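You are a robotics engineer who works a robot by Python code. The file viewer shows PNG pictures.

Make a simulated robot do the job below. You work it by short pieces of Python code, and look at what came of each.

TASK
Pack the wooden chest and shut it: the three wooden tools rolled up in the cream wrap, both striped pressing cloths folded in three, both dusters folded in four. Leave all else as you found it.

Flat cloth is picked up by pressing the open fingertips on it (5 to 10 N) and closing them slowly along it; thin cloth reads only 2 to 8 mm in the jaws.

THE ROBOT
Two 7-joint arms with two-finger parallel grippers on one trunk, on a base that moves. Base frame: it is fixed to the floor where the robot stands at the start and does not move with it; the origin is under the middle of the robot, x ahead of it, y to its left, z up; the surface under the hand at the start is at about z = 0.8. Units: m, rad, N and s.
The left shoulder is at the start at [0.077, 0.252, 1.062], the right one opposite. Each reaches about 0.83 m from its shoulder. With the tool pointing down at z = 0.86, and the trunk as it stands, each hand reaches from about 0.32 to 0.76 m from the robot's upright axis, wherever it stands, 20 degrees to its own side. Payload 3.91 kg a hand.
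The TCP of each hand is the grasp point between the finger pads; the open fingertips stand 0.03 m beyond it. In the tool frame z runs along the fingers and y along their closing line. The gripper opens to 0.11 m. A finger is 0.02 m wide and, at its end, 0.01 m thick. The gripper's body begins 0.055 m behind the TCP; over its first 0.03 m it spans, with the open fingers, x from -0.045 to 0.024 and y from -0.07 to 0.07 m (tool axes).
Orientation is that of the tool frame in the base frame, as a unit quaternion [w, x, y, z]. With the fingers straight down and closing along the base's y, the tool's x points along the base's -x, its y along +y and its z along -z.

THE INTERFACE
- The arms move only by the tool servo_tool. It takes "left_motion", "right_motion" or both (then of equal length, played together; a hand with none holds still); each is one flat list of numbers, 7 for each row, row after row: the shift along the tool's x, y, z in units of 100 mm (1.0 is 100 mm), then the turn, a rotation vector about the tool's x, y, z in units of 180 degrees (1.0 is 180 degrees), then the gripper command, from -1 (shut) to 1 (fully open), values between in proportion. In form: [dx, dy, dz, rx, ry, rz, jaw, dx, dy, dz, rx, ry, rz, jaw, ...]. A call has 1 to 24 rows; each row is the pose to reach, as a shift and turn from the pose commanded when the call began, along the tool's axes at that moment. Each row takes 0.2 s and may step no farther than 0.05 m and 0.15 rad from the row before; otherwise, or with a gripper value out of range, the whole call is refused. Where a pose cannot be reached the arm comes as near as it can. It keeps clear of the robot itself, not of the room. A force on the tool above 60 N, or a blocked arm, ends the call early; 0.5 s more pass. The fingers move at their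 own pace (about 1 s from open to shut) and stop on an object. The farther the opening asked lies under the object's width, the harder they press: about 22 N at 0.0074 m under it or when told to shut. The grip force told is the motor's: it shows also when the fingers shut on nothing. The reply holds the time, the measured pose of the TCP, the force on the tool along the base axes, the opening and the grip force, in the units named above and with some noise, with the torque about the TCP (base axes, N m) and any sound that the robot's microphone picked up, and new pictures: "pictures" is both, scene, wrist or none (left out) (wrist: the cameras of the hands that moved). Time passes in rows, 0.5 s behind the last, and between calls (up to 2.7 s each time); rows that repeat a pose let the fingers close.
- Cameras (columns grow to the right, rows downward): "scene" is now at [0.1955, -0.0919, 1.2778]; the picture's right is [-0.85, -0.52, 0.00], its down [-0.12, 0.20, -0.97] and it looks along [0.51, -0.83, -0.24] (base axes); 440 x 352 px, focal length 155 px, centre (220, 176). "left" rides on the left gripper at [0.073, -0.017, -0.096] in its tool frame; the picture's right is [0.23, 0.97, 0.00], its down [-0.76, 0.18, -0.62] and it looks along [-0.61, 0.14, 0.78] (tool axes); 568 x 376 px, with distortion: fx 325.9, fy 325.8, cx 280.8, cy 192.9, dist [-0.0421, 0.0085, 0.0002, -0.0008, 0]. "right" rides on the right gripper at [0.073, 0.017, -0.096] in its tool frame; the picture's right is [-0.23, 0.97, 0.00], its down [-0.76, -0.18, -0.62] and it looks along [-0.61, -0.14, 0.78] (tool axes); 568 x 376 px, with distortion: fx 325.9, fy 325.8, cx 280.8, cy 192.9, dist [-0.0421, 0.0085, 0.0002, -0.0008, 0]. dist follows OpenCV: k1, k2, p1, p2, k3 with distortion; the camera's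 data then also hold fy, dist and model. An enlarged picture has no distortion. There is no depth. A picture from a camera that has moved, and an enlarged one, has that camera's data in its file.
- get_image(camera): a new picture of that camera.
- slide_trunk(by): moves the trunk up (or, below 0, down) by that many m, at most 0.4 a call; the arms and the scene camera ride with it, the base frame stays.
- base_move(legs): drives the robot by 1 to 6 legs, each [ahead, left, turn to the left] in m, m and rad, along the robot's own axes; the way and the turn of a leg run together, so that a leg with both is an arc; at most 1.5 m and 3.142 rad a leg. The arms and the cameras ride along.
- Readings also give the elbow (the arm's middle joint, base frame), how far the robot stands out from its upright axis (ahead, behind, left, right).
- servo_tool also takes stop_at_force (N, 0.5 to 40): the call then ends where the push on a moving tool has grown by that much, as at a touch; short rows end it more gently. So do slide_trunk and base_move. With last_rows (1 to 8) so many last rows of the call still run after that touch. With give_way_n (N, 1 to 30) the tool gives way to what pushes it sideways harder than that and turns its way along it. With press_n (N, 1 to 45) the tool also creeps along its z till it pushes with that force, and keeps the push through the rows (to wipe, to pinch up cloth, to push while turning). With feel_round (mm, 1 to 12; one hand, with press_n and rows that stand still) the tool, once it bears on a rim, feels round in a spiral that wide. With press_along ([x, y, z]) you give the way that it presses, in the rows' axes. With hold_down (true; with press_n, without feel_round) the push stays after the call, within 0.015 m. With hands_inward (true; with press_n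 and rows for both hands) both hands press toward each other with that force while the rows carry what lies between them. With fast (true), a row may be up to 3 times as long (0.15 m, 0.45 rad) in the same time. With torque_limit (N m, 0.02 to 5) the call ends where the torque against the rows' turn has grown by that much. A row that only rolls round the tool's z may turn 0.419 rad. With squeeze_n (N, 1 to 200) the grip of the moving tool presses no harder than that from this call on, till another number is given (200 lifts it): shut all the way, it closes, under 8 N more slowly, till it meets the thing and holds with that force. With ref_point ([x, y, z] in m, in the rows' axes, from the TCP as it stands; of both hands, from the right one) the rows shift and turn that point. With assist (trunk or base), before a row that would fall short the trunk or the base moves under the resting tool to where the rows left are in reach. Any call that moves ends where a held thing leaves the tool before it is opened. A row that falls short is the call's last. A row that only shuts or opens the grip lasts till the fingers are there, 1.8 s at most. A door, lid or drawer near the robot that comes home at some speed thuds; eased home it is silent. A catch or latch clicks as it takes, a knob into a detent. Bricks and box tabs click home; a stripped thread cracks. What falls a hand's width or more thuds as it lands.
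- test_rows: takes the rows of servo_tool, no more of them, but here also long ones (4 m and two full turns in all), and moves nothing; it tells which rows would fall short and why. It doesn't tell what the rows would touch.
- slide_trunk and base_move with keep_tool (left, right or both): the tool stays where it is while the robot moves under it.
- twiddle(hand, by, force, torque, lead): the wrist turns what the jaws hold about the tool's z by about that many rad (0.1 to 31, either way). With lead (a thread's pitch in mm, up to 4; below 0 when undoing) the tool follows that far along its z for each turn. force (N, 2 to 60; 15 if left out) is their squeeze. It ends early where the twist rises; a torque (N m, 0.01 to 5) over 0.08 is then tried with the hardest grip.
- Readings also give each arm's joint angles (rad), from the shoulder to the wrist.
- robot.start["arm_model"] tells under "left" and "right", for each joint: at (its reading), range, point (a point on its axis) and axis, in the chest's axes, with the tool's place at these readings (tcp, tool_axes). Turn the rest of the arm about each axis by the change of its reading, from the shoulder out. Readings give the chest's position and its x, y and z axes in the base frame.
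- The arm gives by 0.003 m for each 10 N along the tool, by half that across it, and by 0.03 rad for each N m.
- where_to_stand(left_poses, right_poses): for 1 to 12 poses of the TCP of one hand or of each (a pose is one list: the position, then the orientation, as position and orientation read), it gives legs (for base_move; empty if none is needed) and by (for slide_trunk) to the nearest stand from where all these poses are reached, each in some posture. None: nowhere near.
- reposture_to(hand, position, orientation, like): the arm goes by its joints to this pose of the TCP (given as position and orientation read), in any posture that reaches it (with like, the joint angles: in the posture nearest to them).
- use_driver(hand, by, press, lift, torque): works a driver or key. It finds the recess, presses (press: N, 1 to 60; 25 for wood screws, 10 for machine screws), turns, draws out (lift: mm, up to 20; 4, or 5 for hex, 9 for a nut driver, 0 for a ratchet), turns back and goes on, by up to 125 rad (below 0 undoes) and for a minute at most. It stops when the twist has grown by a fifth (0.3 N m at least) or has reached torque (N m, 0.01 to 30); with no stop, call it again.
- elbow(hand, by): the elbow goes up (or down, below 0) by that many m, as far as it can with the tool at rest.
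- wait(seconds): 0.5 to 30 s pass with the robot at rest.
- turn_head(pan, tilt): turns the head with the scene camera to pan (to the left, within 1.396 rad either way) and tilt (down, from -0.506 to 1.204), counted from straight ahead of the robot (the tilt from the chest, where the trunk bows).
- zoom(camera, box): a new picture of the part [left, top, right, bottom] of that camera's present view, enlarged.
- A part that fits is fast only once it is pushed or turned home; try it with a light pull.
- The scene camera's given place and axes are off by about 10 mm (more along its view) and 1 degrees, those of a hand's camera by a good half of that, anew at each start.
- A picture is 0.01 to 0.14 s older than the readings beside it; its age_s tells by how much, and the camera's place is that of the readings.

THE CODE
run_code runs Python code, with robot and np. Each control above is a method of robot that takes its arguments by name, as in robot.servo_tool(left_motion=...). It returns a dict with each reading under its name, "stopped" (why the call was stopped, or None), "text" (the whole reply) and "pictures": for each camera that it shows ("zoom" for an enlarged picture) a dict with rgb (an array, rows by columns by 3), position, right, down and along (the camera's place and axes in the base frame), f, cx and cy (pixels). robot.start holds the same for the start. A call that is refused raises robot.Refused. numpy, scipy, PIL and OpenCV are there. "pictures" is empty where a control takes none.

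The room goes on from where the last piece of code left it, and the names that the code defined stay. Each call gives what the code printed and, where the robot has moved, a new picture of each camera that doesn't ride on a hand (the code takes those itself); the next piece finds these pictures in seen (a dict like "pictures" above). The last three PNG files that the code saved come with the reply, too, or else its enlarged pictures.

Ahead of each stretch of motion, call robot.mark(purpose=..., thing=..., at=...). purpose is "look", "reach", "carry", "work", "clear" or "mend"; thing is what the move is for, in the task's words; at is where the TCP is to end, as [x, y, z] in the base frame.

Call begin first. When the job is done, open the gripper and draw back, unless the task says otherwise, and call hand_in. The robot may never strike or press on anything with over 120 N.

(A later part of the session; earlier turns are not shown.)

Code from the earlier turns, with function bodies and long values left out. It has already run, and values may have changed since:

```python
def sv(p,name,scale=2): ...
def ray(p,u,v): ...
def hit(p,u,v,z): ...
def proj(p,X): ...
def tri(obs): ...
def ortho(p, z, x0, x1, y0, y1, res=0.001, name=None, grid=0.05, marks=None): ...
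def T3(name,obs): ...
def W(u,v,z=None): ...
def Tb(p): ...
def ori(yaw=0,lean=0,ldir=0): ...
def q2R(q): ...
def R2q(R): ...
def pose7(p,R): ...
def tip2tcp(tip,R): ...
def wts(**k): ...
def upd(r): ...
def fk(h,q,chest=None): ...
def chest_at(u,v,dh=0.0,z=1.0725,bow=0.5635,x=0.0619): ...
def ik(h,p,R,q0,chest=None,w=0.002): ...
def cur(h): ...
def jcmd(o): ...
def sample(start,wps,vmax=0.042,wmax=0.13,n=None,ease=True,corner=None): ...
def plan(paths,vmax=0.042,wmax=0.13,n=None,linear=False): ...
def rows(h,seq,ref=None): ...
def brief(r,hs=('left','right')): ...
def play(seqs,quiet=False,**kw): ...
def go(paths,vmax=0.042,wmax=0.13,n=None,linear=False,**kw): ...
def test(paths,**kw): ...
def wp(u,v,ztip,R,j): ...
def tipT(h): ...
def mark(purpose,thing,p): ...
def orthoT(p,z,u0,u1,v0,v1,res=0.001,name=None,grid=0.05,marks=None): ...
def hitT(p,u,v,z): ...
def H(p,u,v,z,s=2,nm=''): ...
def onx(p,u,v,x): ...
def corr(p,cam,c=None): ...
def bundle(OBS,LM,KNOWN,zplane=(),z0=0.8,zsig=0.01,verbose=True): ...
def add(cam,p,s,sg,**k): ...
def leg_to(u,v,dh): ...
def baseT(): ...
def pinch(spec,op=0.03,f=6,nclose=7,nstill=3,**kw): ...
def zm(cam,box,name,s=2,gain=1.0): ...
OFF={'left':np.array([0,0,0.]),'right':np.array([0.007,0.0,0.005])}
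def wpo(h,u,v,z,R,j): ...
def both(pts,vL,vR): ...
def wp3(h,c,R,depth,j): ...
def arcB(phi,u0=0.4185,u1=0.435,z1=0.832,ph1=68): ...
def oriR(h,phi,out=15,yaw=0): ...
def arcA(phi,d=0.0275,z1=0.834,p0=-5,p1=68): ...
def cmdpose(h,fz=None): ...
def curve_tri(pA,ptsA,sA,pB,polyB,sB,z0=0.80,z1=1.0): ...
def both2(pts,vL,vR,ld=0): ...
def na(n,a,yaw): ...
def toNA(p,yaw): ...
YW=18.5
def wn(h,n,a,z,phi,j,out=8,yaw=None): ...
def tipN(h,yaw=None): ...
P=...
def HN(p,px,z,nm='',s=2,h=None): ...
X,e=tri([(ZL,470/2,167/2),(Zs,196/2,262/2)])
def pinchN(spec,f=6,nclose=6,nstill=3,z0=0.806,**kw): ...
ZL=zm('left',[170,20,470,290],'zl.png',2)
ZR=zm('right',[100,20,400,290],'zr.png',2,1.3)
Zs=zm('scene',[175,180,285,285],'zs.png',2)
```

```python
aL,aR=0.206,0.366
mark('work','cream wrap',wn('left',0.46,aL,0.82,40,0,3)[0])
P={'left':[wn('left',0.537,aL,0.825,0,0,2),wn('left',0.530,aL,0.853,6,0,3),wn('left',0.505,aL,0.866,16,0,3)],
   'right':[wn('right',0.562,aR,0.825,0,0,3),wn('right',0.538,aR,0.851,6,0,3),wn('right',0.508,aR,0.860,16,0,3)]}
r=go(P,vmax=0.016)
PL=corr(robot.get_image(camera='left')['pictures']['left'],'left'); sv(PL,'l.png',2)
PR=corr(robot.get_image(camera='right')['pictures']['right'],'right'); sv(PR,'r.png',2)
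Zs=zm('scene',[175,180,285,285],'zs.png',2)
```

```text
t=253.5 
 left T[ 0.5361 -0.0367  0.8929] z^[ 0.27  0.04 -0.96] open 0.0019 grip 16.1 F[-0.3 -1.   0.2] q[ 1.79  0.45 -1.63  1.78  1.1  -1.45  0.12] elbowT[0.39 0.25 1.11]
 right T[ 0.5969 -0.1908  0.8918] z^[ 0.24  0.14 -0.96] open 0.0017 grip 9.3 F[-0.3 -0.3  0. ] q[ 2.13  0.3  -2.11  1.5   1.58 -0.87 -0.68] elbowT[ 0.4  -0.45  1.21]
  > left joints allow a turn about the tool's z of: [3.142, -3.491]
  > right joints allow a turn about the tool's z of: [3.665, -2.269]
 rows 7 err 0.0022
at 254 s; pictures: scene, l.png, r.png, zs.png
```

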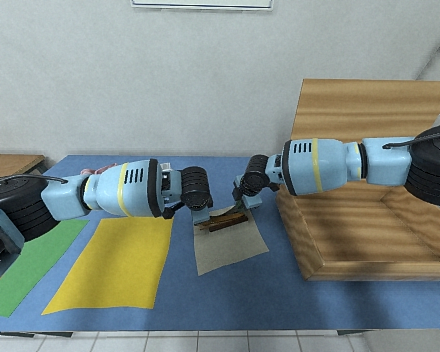

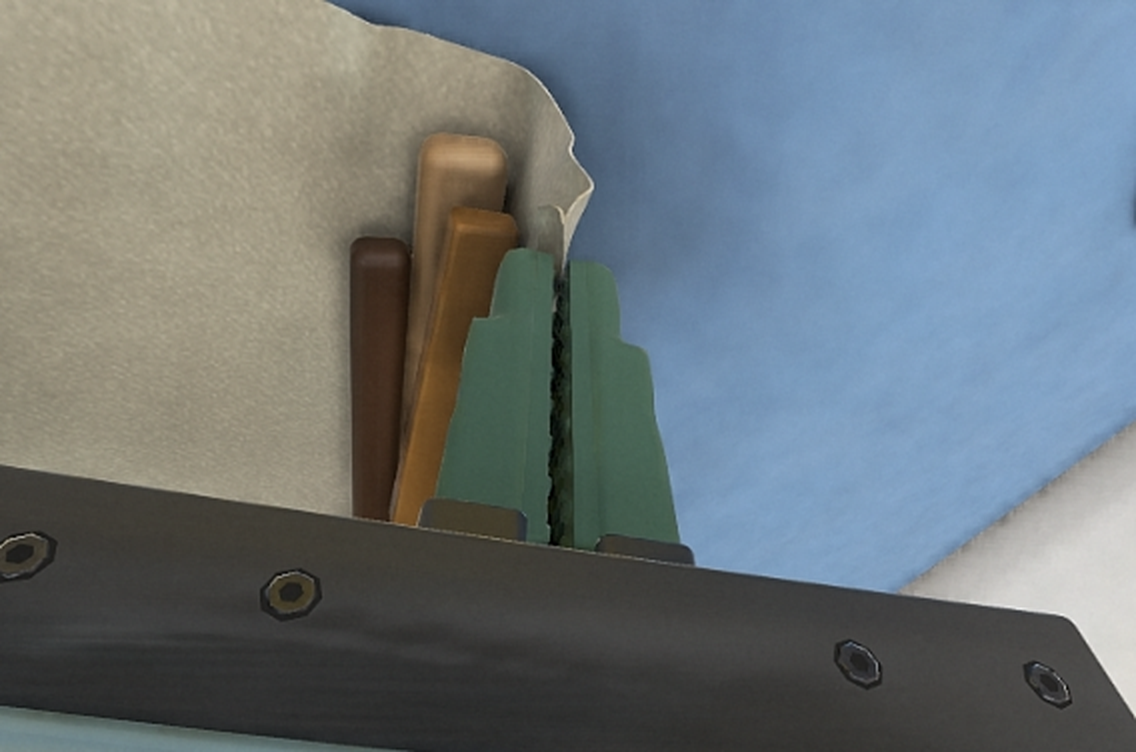

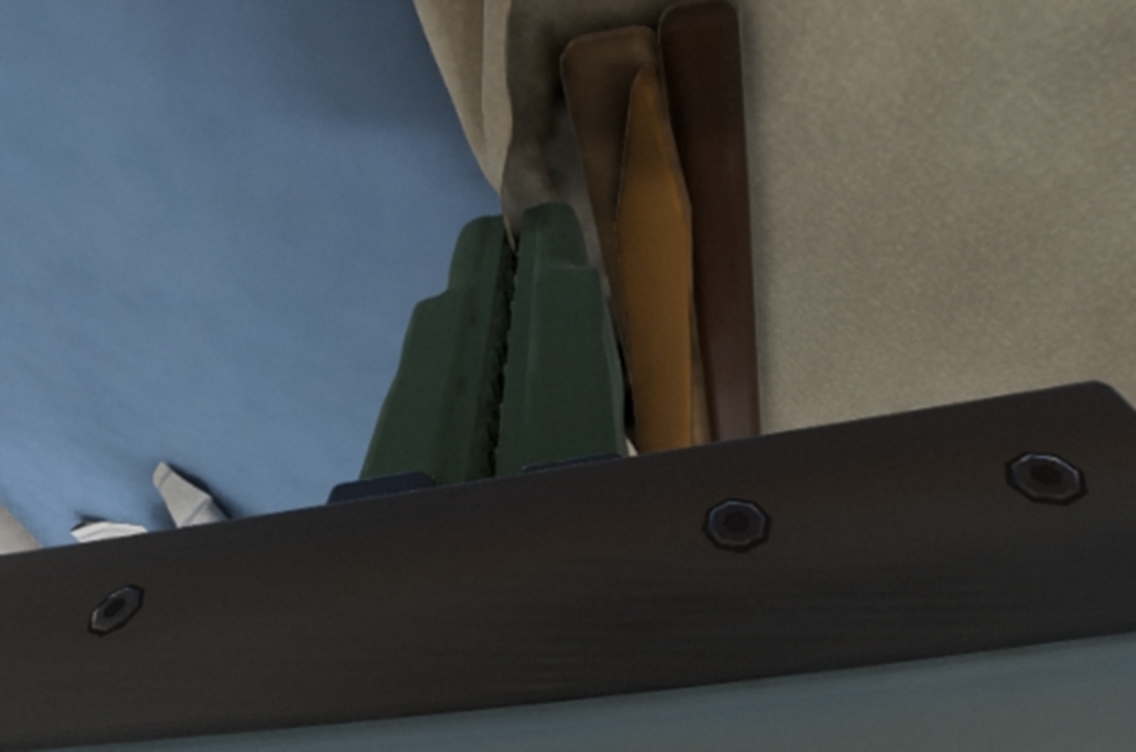

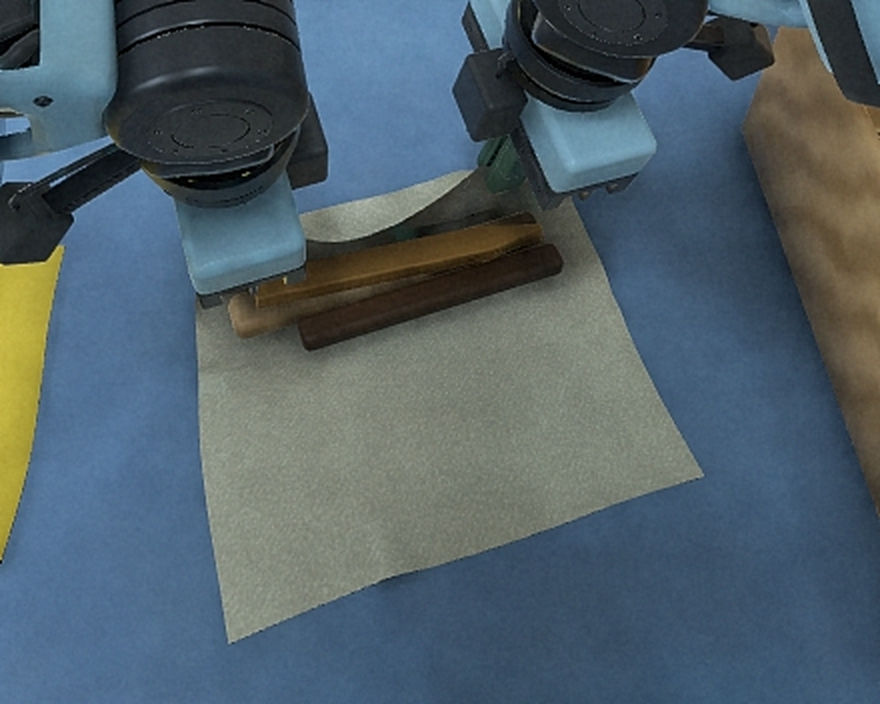

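```python
P={'left':[wn('left',0.482,aL-0.002,0.859,28,0,3),wn('left',0.466,aL-0.003,0.841,38,0,3),wn('left',0.461,aL-0.003,0.823,45,0,3)],
   'right':[wn('right',0.486,aR+0.001,0.856,28,0,3),wn('right',0.470,aR+0.002,0.840,38,0,3),wn('right',0.465,aR+0.002,0.824,45,0,3)]}
test(P,vmax=0.014)
r=go(P,vmax=0.014)
PL=corr(robot.get_image(camera='left')['pictures']['left'],'left'); sv(PL,'l.png',2)
PR=corr(robot.get_image(camera='right')['pictures']['right'],'right'); sv(PR,'r.png',2)
Zs=zm('scene',[175,180,285,285],'zs.png',2)
```

```text
N 6 every row is in reach
t=255.7 
 left T[ 0.4808 -0.0521  0.8436] z^[ 0.69  0.17 -0.7 ] open 0.0019 grip 16.5 F[-0.4 -2.4  0.2] q[ 1.7   0.32 -1.94  2.01  0.43 -1.69  0.59] elbowT[0.39 0.21 1.07]
 right T[ 0.5456 -0.2095  0.8512] z^[ 0.66  0.27 -0.7 ] open 0.0017 grip 9.1 F[-0.3  0.3  0.5] q[ 1.92  0.54 -2.11  1.96  0.34 -0.92  0.14] elbowT[ 0.38 -0.52  1.14]
  > left joints allow a turn about the tool's z of: [4.189, -3.665]
  > right joints allow a turn about the tool's z of: [4.712, -3.665]
 rows 6 err 0.0011
at 256 s; pictures: scene, l.png, r.png, zs.png
```

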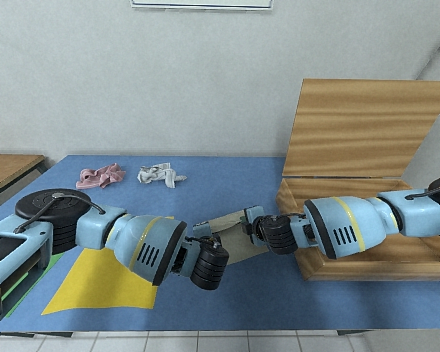

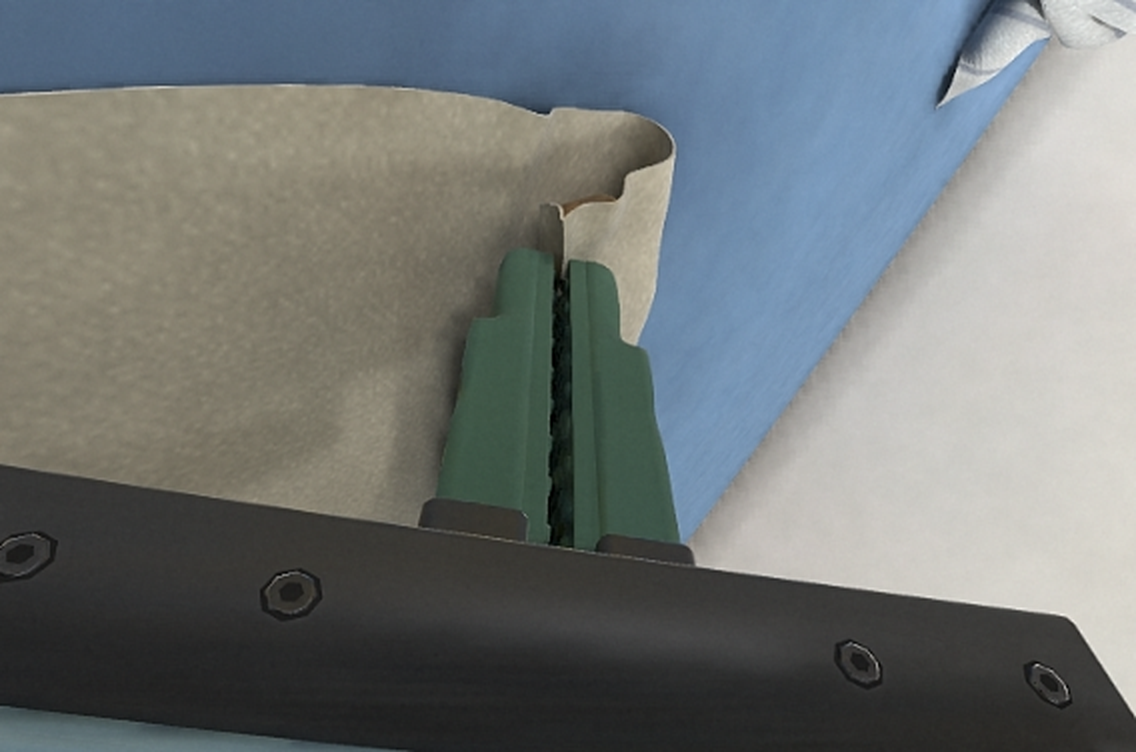

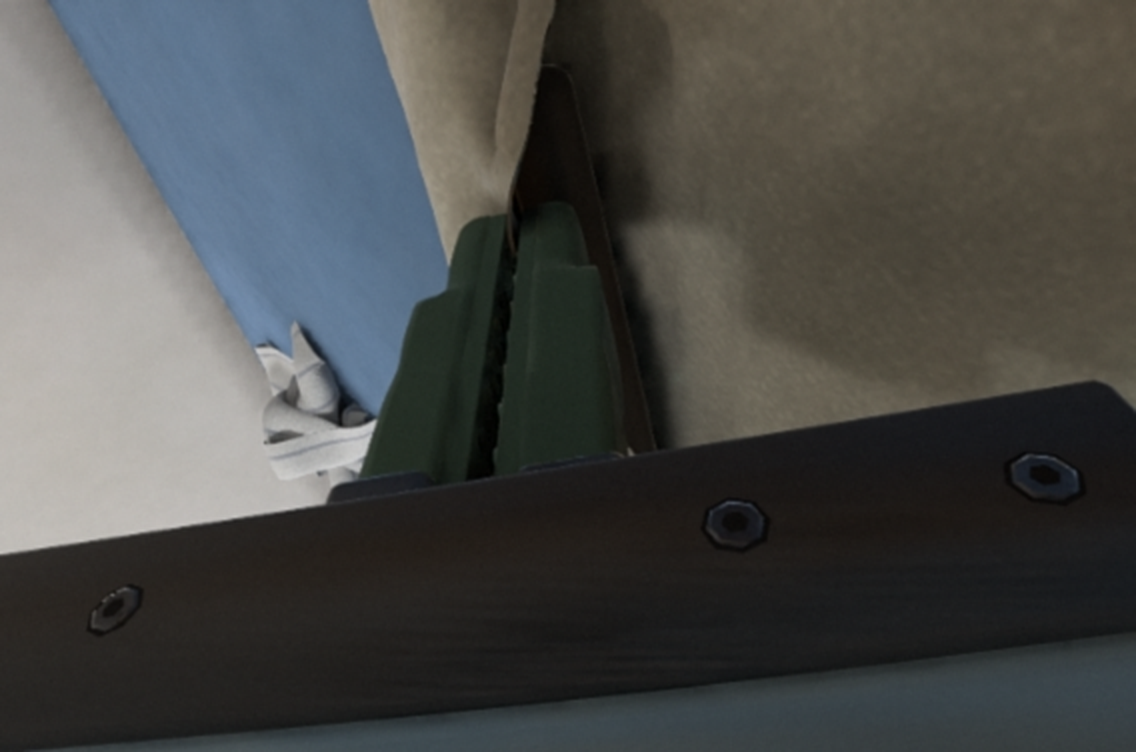

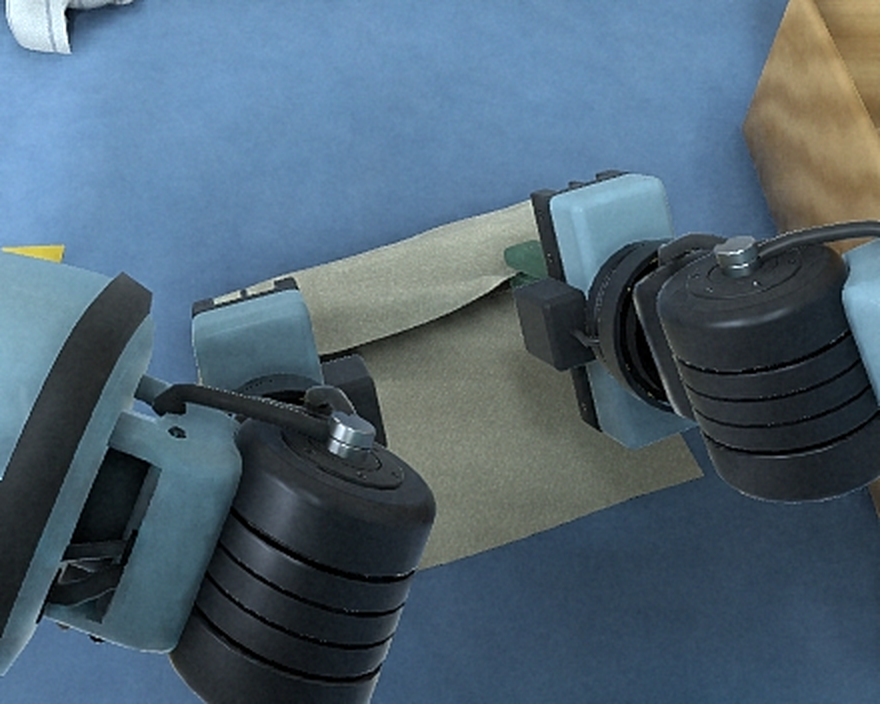

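```python
for z in (0.81,0.815,0.82): HN(PL,(676,150),z,'far loop L')
for px in [(300,268),(400,243),(450,222),(520,203)]:
    HN(Zs,px,0.826,'silh')
for px in [(330,355),(400,332),(470,297)]:
    HN(Zs,px,0.818,'edge')
ZL=zm('left',[220,20,400,170],'zl.png',2)
ZR=zm('right',[150,0,400,200],'zr.png',2,1.8)
```

```text
far loop L [0.5119 0.1827]
far loop L [0.5035 0.1794]
far loop L [0.495  0.1761]
silh [0.5035 0.242 ]
silh [0.5024 0.301 ]
silh [0.5073 0.3335]
silh [0.5076 0.3782]
edge [0.4526 0.2448]
edge [0.4541 0.2847]
edge [0.4625 0.3289]
at 256 s; pictures: zl.png, zr.png
```

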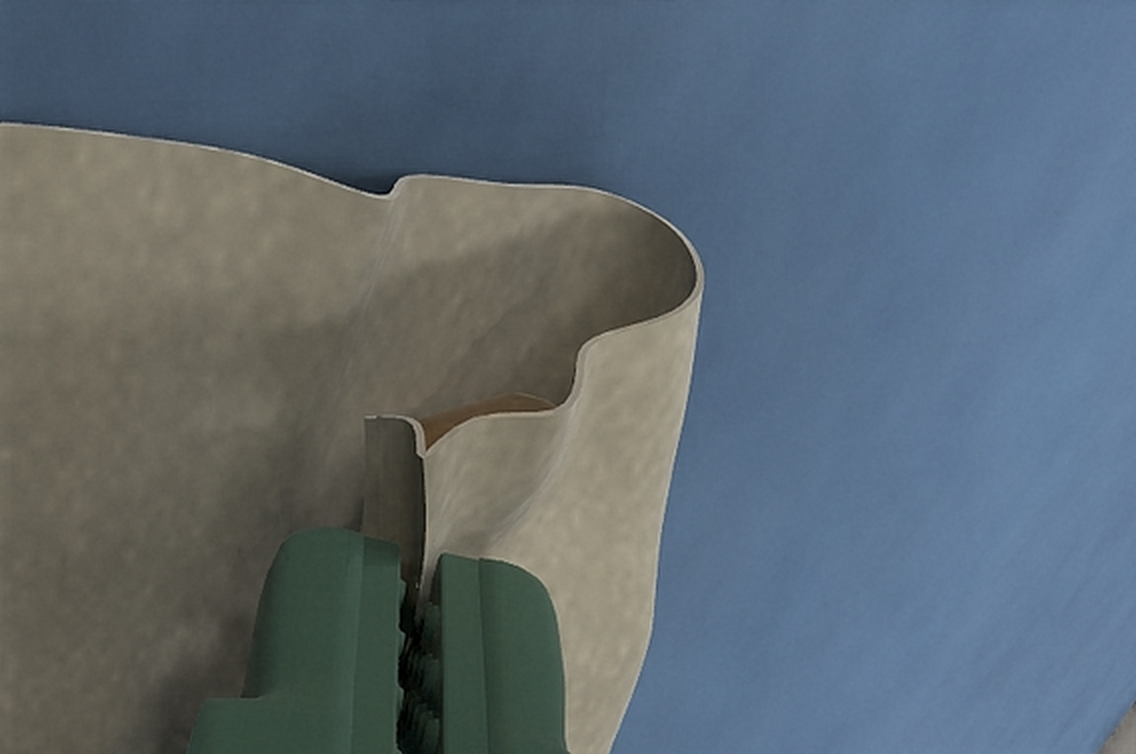

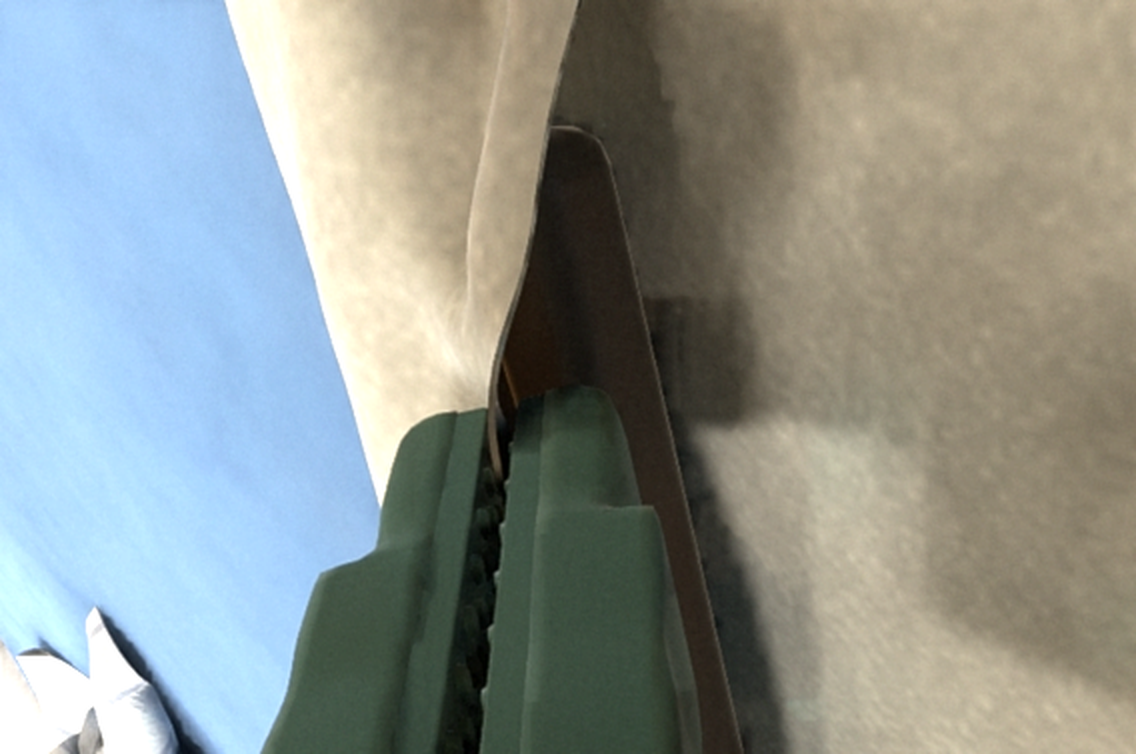

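```python
aL,aR=0.203,0.368
mark('clear','cream wrap',wn('left',0.44,aL,0.84,45,0,3)[0])
r=play({'left':[wn('left',0.459,aL,0.821,45,0.0,3),wn('left',0.459,aL,0.821,45,0.015,3)],'right':[wn('right',0.463,aR,0.822,45,0.0,3),wn('right',0.463,aR,0.822,45,0.015,3)]},quiet=True)
P={h:[wn(h,n0-0.022,a0,0.838,45,0.018,3),wn(h,0.40,(a0+a1)/2,0.85,25,0.024,3),wn(h,0.359,a1,0.83,0,0.024,3)] for h,n0,a0,a1 in [('left',0.459,aL,0.205),('right',0.463,aR,0.372)]}
mark('reach','cream wrap',P['left'][-1][0])
r=go(P,vmax=0.025)
PL=corr(robot.get_image(camera='left')['pictures']['left'],'left'); sv(PL,'l.png',2)
PR=corr(robot.get_image(camera='right')['pictures']['right'],'right'); sv(PR,'r.png',2)
Zs=zm('scene',[175,180,285,285],'zs.png',2)
```

```text
t=258.5 
 left T[ 0.4048 -0.0792  0.8602] z^[ 0.02 -0.05 -1.  ] open 0.0239 grip 0.0 F[-0.4 -0.5  0.4] q[ 1.61  0.43 -1.57  2.    1.19 -1.52  0.33] elbowT[0.37 0.24 1.06]
 right T[ 0.4665 -0.2404  0.8649] z^[-0.02  0.05 -1.  ] open 0.0238 grip 0.0 F[ 0.1 -0.2 -0.2] q[ 2.16  0.46 -2.17  1.88  1.61 -0.99 -0.55] elbowT[ 0.39 -0.5   1.21]
  > left joints allow a turn about the tool's z of: [3.316, -2.967]
  > right joints allow a turn about the tool's z of: [3.665, -2.443]
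 rows 8 err 0.0005
at 258 s; pictures: scene, l.png, r.png, zs.png
```

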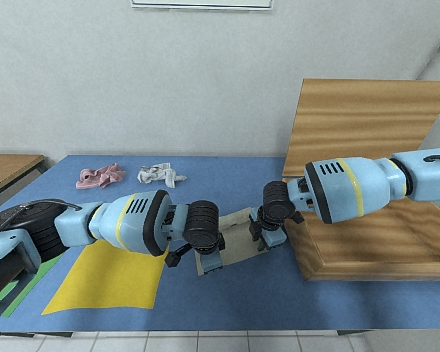

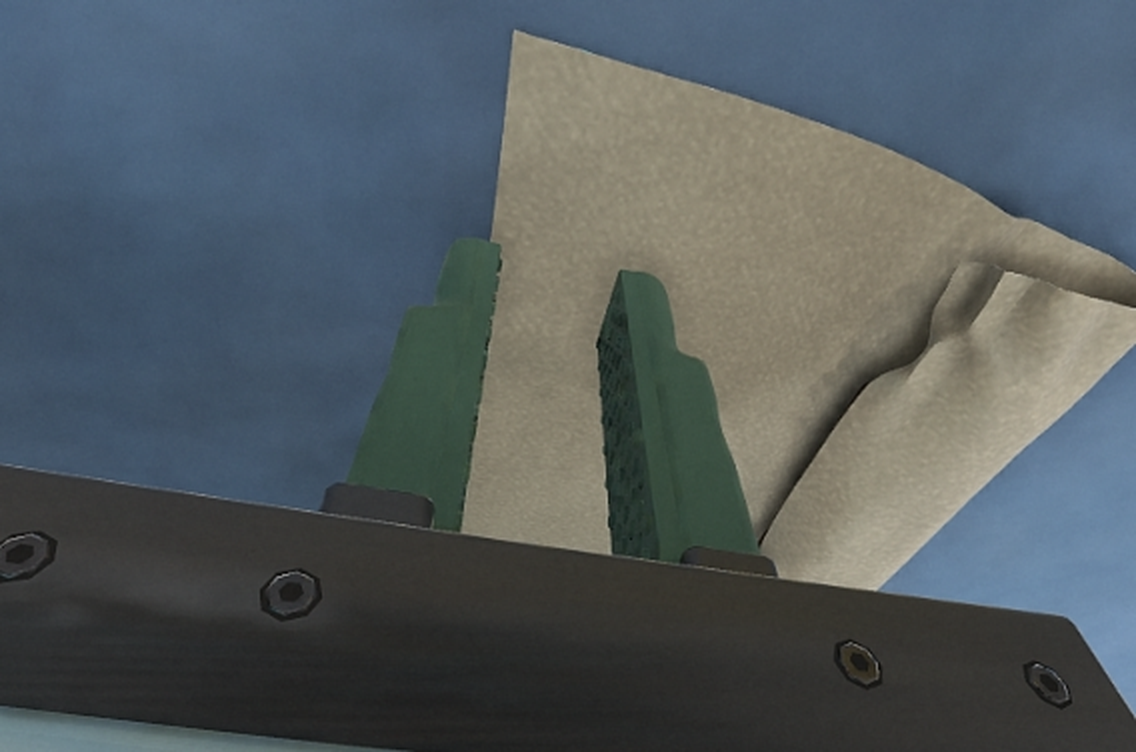

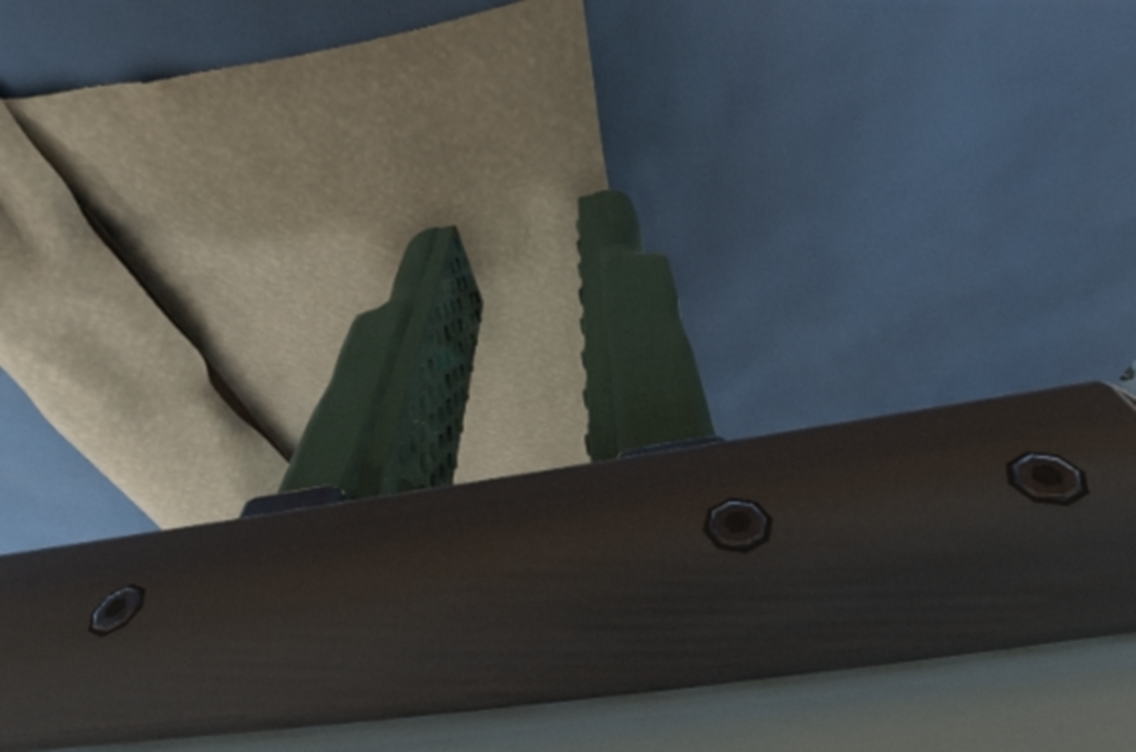

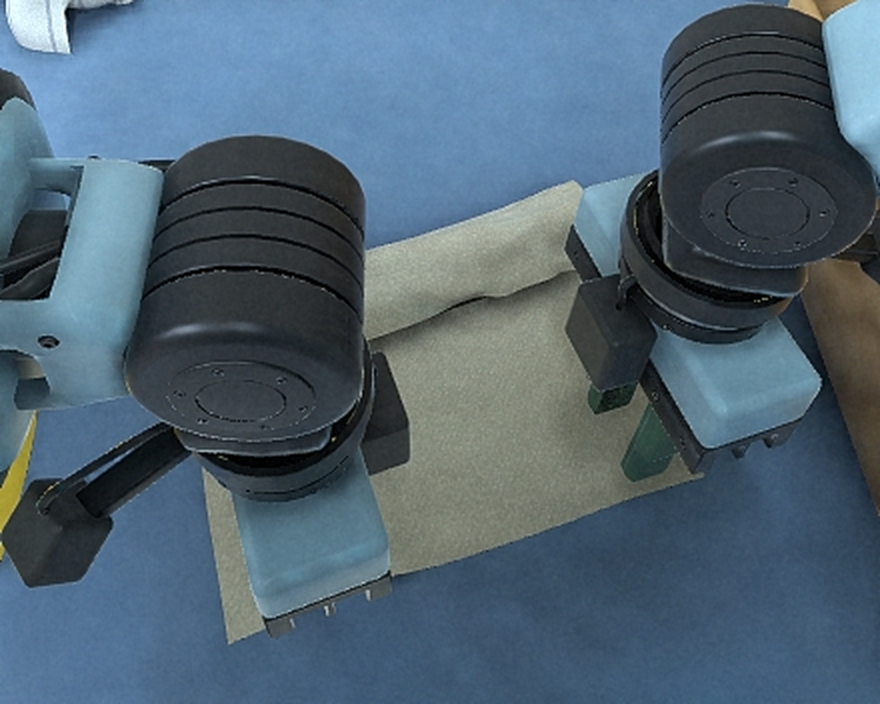

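```python
for nm,px,z in [('NL',(514,30),0.802),('edge',(493,235),0.802),('inner end',(955,268),0.804),('inner end',(865,385),0.808),('inner end',(765,540),0.808),('far silh',(1100,380),0.822),('far silh',(900,565),0.824)]: HN(PL,px,z,nm)
print('right told')
for nm,px,z in [('edge',(584,5),0.806),('edge',(607,185),0.806),('inner end',(100,230),0.812),('inner end',(210,375),0.812),('far silh',(50,425),0.826),('side',(300,52),0.806)]: HN(PR,px,z,nm)
print('scene')
for nm,px,z in [('NL',(230,643),0.802),('NR',(703,475),0.802),('silh',(370,250),0.826),('silh',(470,218),0.826),('silh',(572,181),0.82),('inner',(400,330),0.806),('inner',(490,297),0.808),('inner',(560,273),0.806)]: HN(Zs,px,z,nm)
```

```text
NL [0.3407 0.162 ]
edge [0.3439 0.2098]
inner end [0.462  0.1899]
inner end [0.4569 0.2292]
inner end [0.4609 0.3068]
far silh [0.5061 0.2028]
far silh [0.4997 0.2894]
right told
edge [0.3466 0.4119]
edge [0.3489 0.373 ]
inner end [0.4694 0.3933]
inner end [0.4697 0.3457]
far silh [0.5119 0.3495]
side [0.4061 0.417 ]
scene
NL [0.3419 0.1662]
NR [0.3429 0.4086]
silh [0.503 0.283]
silh [0.5064 0.3457]
silh [0.517  0.4178]
inner [0.4615 0.2875]
inner [0.4646 0.3426]
inner [0.468  0.3884]
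at 258 s; pictures: none, as the robot has not moved
```

```python
aL,aR=0.205,0.374
r=go({'left':[wn('left',0.362,aL,0.807,0,0.024,2)],'right':[wn('right',0.3615,aR,0.807,0,0.024,2)]},vmax=0.015,quiet=True)
r=pinchN({'left':(0.362,aL,0.024,0.007,2,0),'right':(0.3615,aR,0.024,0.007,2,0)},f=6.5)
print(tipN('left'),tipN('right'))
ZL=zm('left',[170,20,470,290],'zl.png',2)
ZR=zm('right',[100,20,400,290],'zr.png',2,1.3)
for phi in (-15,-25,-35):
    print(phi); test({'left':[wn('left',0.45,aL,0.88,0,0,3),wn('left',0.524,aL+0.008,0.815,phi,0,3)],'right':[wn('right',0.45,aR,0.88,0,0,3),wn('right',0.524,aR+0.008,0.815,phi,0,6)]})
```

```text
t=261.5 
 left T[ 0.413  -0.0774  0.8309] z^[ 0.   -0.03 -1.  ] open 0.0021 grip 4.8 F[-2.8 -0.4  7.7] q[ 1.57  0.41 -1.6   1.92  1.16 -1.49  0.27] elbowT[0.37 0.23 1.05]
 right T[ 0.4745 -0.2385  0.8351] z^[-0.01  0.03 -1.  ] open 0.0017 grip 5.3 F[-2.2 -0.5  5. ] q[ 2.1   0.41 -2.2   1.8   1.58 -0.96 -0.55] elbowT[ 0.39 -0.49  1.2 ]
  > left joints allow a turn about the tool's z of: [3.316, -3.142]
  > right joints allow a turn about the tool's z of: [3.665, -2.443]
 rows 10 err 0.0070
[0.3669 0.2053 0.8009] [0.3677 0.3735 0.8001]
-15
N 7 right hand would fall short: row 7 (row 7: the arm is stretched; short by 0.006 m and 0.017 rad; the last pose is in reach with the trunk moved by -0.05 m; with assist the robot looks for a place from which the rows are in reach)
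-25
N 8 right hand would fall short: row 8 (row 8: the arm is stretched; short by 0.037 m and 0.105 rad; the last pose is in reach with the trunk moved by -0.15 m; with assist the robot looks for a place from which the rows are in reach)
-35
N 9 right hand would fall short: row 7, 8, 9 (row 7: the arm is stretched; short by 0.005 m and 0.035 rad; no clear posture reaches the last pose from here; it does with the base 0.1 m ahead and 0.0 to the left and the trunk moved by -0.15; with assist the robot looks for a place from which the rows are in reach)
at 262 s; pictures: scene, zl.png, zr.png
```

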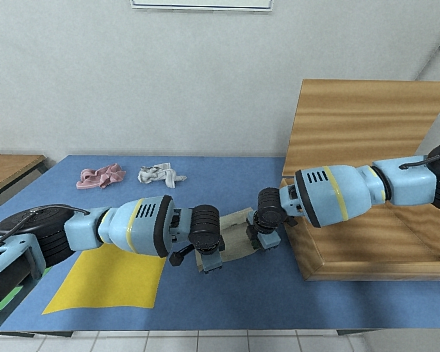

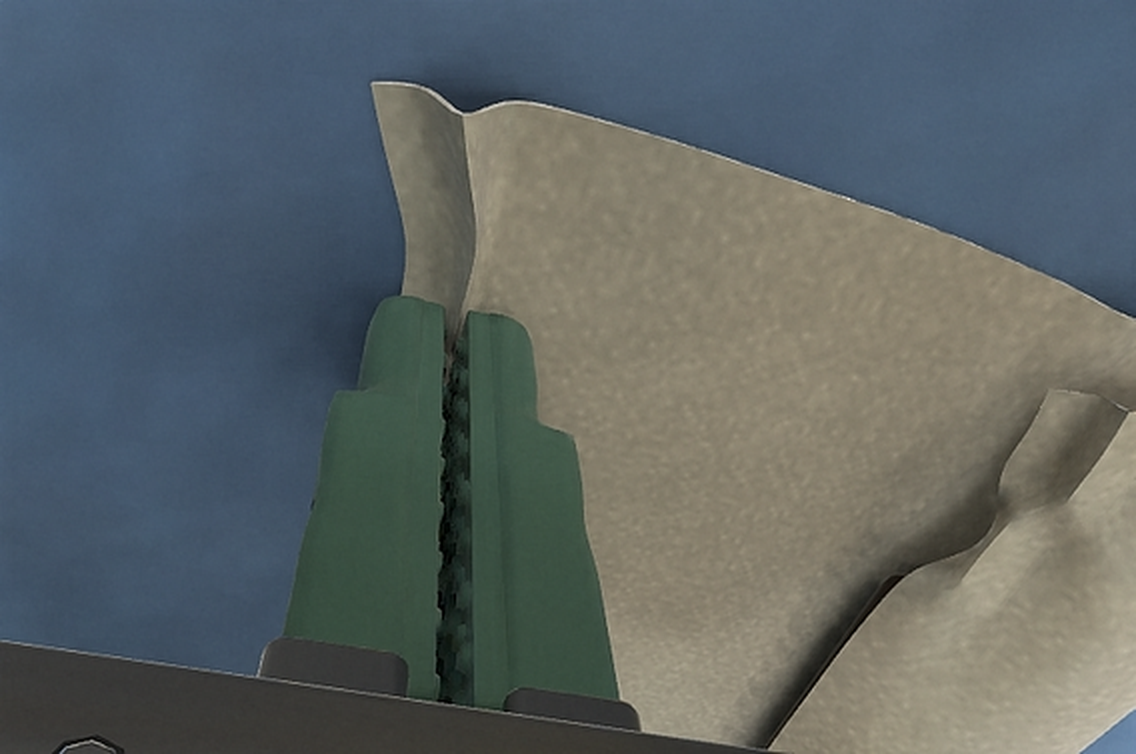

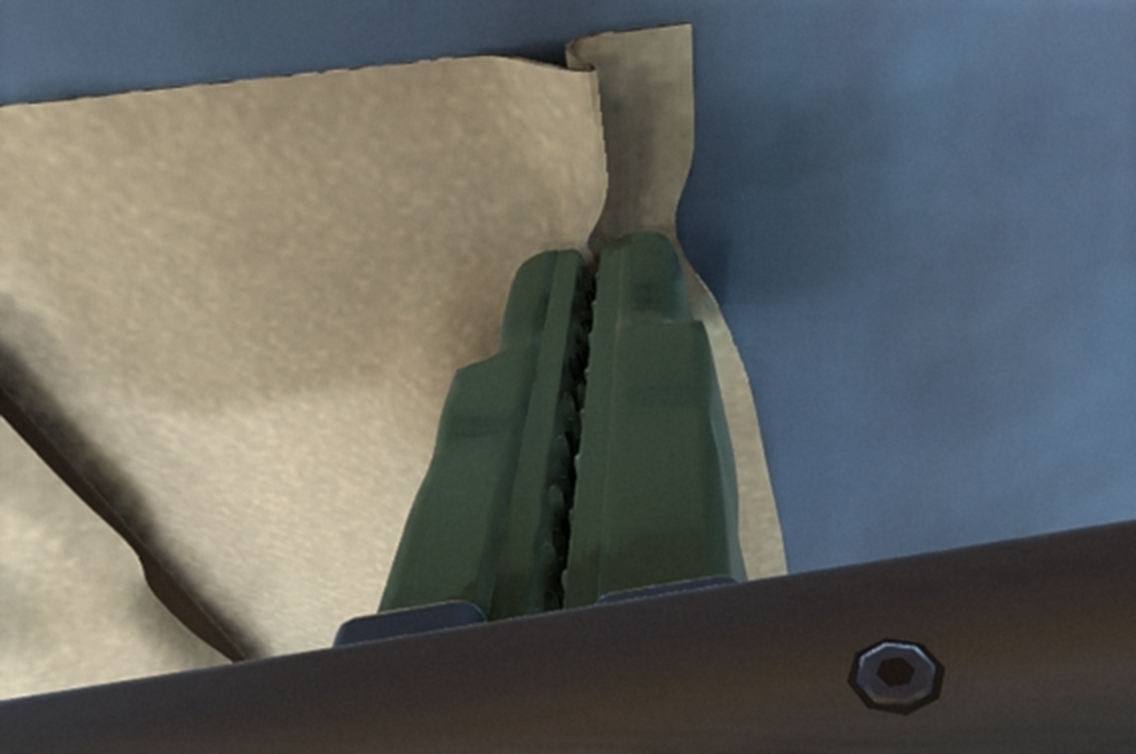

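```python
pts=[(0.372,0.820,0),(0.388,0.848,0),(0.42,0.877,0),(0.465,0.889,-3),(0.50,0.880,-6),(0.525,0.858,-9),(0.532,0.835,-11)]
P={'left':[wn('left',n,aL+0.002*i/6,z,ph*1.6,0,3) for i,(n,z,ph) in enumerate(pts)],'right':[wn('right',n,aR+0.006*i/6,z,ph,0,3+0.5*i) for i,(n,z,ph) in enumerate(pts)]}
mark('work','cream wrap',P['left'][-1][0])
test(P,vmax=0.02)
r=go(P,vmax=0.02)
PL=corr(robot.get_image(camera='left')['pictures']['left'],'left'); sv(PL,'l.png',2)
PR=corr(robot.get_image(camera='right')['pictures']['right'],'right'); sv(PR,'r.png',2)
Zs=zm('scene',[175,180,285,285],'zs.png',2)
```

```text
N 13 every row is in reach
t=264.8 
 left T[ 0.5809 -0.0224  0.8619] z^[-0.26 -0.14 -0.95] open 0.0021 grip 4.8 F[ 0.6 -1.5 -0.2] q[ 1.66  0.3  -1.41  1.09  1.57 -1.58 -0.48] elbowT[0.39 0.2  1.08]
 right T[ 0.6392 -0.1921  0.8667] z^[-0.21  0.04 -0.98] open 0.0015 grip 6.2 F[-0.8  2.2 -0.2] q[ 1.86 -0.08 -1.93  0.46  1.99 -1.48 -1.4 ] elbowT[ 0.41 -0.32  1.12]
  > left joints allow a turn about the tool's z of: [2.443, -3.491]
  > right joints allow a turn about the tool's z of: [4.363, -1.571]
 rows 13 err 0.0032
at 265 s; pictures: scene, l.png, r.png, zs.png
```

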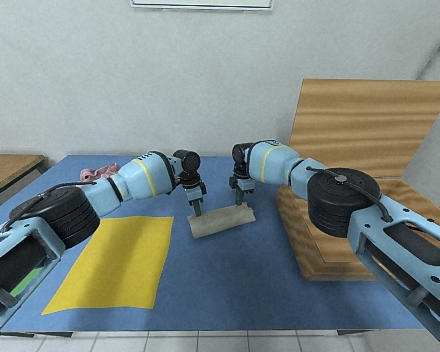

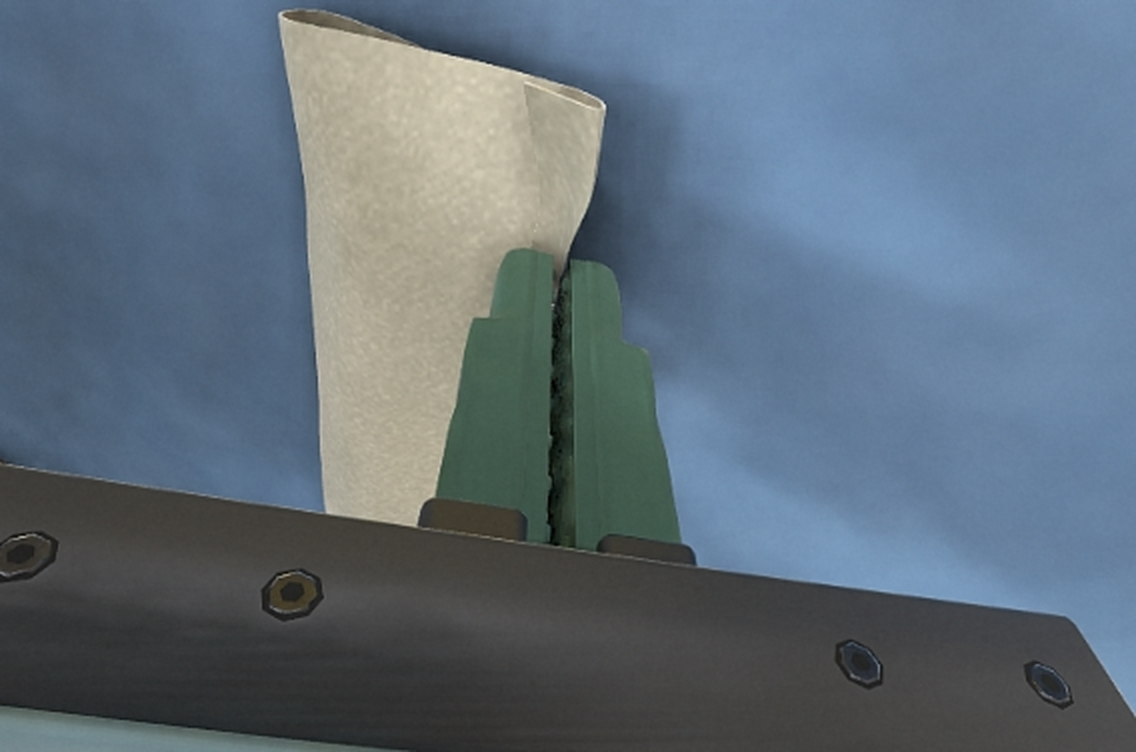

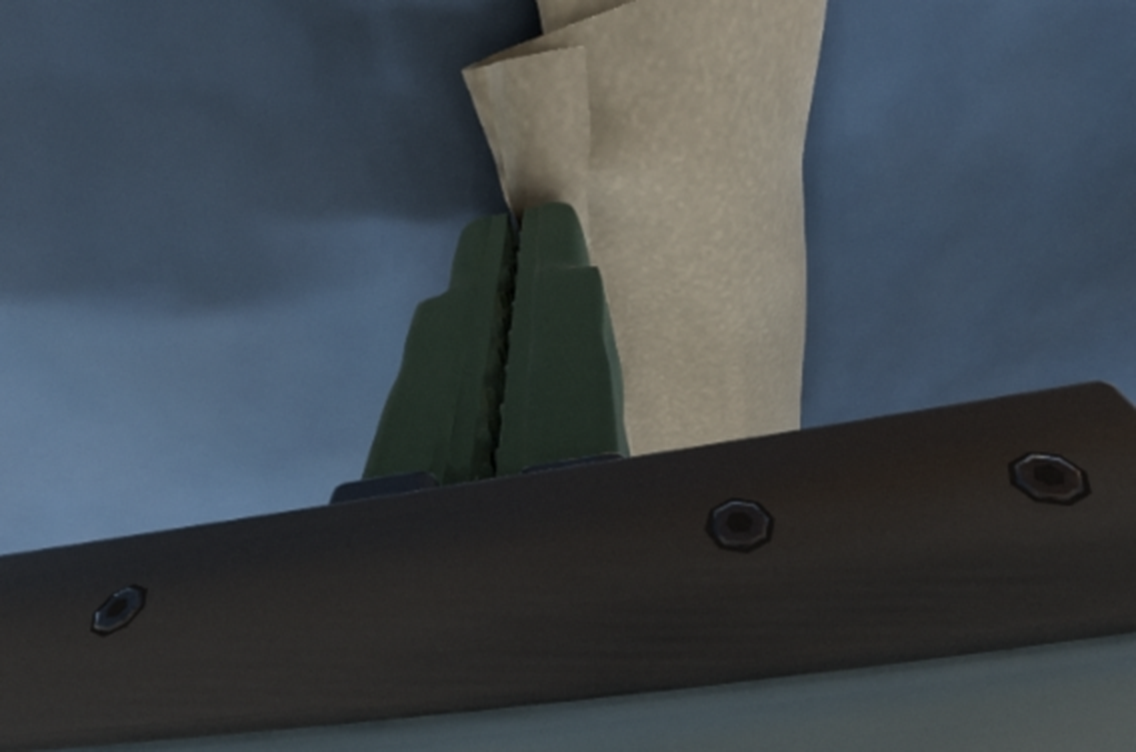

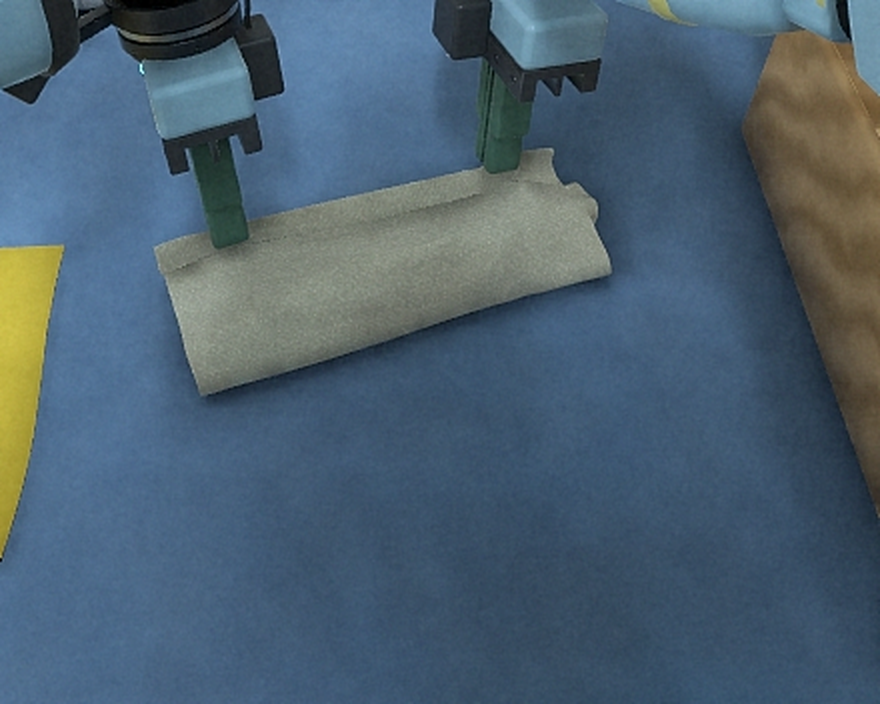

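```python
for px in [(205,393),(400,335),(610,272)]: HN(Zs,px,0.808,'near side')
for px in [(300,150),(322,480)]: HN(PL,px,0.812,'near side L')
for px in [(803,170),(801,420)]: HN(PR,px,0.816,'near side R told')
print(tipN('left'),tipN('right'))
```

```text
near side [0.4567 0.1777]
near side [0.4575 0.2863]
near side [0.4587 0.4159]
near side L [0.4574 0.2069]
near side L [0.4617 0.3373]
near side R told [0.4689 0.3694]
near side R told [0.4655 0.2731]
[0.5349 0.2071 0.8333] [0.5328 0.3795 0.8324]
at 265 s; pictures: none, as the robot has not moved
```

```python
aL,aR=0.207,0.380
def two(pts,aL,aR,outL=3,outR=6,kL=1.0):
    return {'left':[wn('left',n,aL,z,ph*kL,j,outL) for n,z,ph,j in pts],'right':[wn('right',n,aR,z,ph,j,outR) for n,z,ph,j in pts]}
r=go(two([(0.533,0.822,-10,0),(0.531,0.811,-8,0)],aL,aR,kL=1.6),vmax=0.008)
mark('clear','cream wrap',wn('left',0.55,aL,0.85,0,0,3)[0])
r=play(two([(0.533,0.811,-8,0.008),(0.537,0.812,-8,0.016)],aL,aR,kL=1.6),quiet=True)
P=two([(0.546,0.832,-4,0.018),(0.55,0.86,0,0.018)],aL,aR)
r=go(P,vmax=0.02)
PL=corr(robot.get_image(camera='left')['pictures']['left'],'left'); sv(PL,'l.png',2)
PR=corr(robot.get_image(camera='right')['pictures']['right'],'right'); sv(PR,'r.png',2)
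Zs=zm('scene',[175,180,285,285],'zs.png',2)
```

```text
t=265.9 
 left T[ 0.5748 -0.0241  0.8405] z^[-0.19 -0.12 -0.97] open 0.0021 grip 4.9 F[ 0.8 -2.3  0.2] q[ 1.63  0.33 -1.43  1.18  1.49 -1.5  -0.42] elbowT[0.39 0.21 1.07]
 right T[ 0.6364 -0.1927  0.8453] z^[-0.17  0.05 -0.99] open 0.0015 grip 6.5 F[-1.2  2.7 -0.2] q[ 1.86 -0.02 -2.    0.6   2.   -1.35 -1.32] elbowT[ 0.41 -0.34  1.12]
  > left joints allow a turn about the tool's z of: [2.443, -3.316]
  > right joints allow a turn about the tool's z of: [4.363, -1.571]
 rows 3 err 0.0009
t=268.1 
 left T[ 0.5871 -0.0205  0.8903] z^[ 0.01 -0.05 -1.  ] open 0.0181 grip 0.2 F[-0.2 -0.2  0.2] q[ 1.73  0.4  -1.47  1.38  1.37 -1.49 -0.26] elbowT[0.39 0.23 1.1 ]
 right T[ 0.6498 -0.1894  0.8959] z^[-0.03  0.1  -0.99] open 0.0181 grip 0.0 F[-0.4 -0.1 -0.2] q[ 1.99  0.1  -1.96  0.87  1.94 -1.24 -1.2 ] elbowT[ 0.41 -0.38  1.16]
  > left joints allow a turn about the tool's z of: [2.618, -3.316]
  > right joints allow a turn about the tool's z of: [4.363, -1.745]
 rows 3 err 0.0012
at 268 s; pictures: scene, l.png, r.png, zs.png
```

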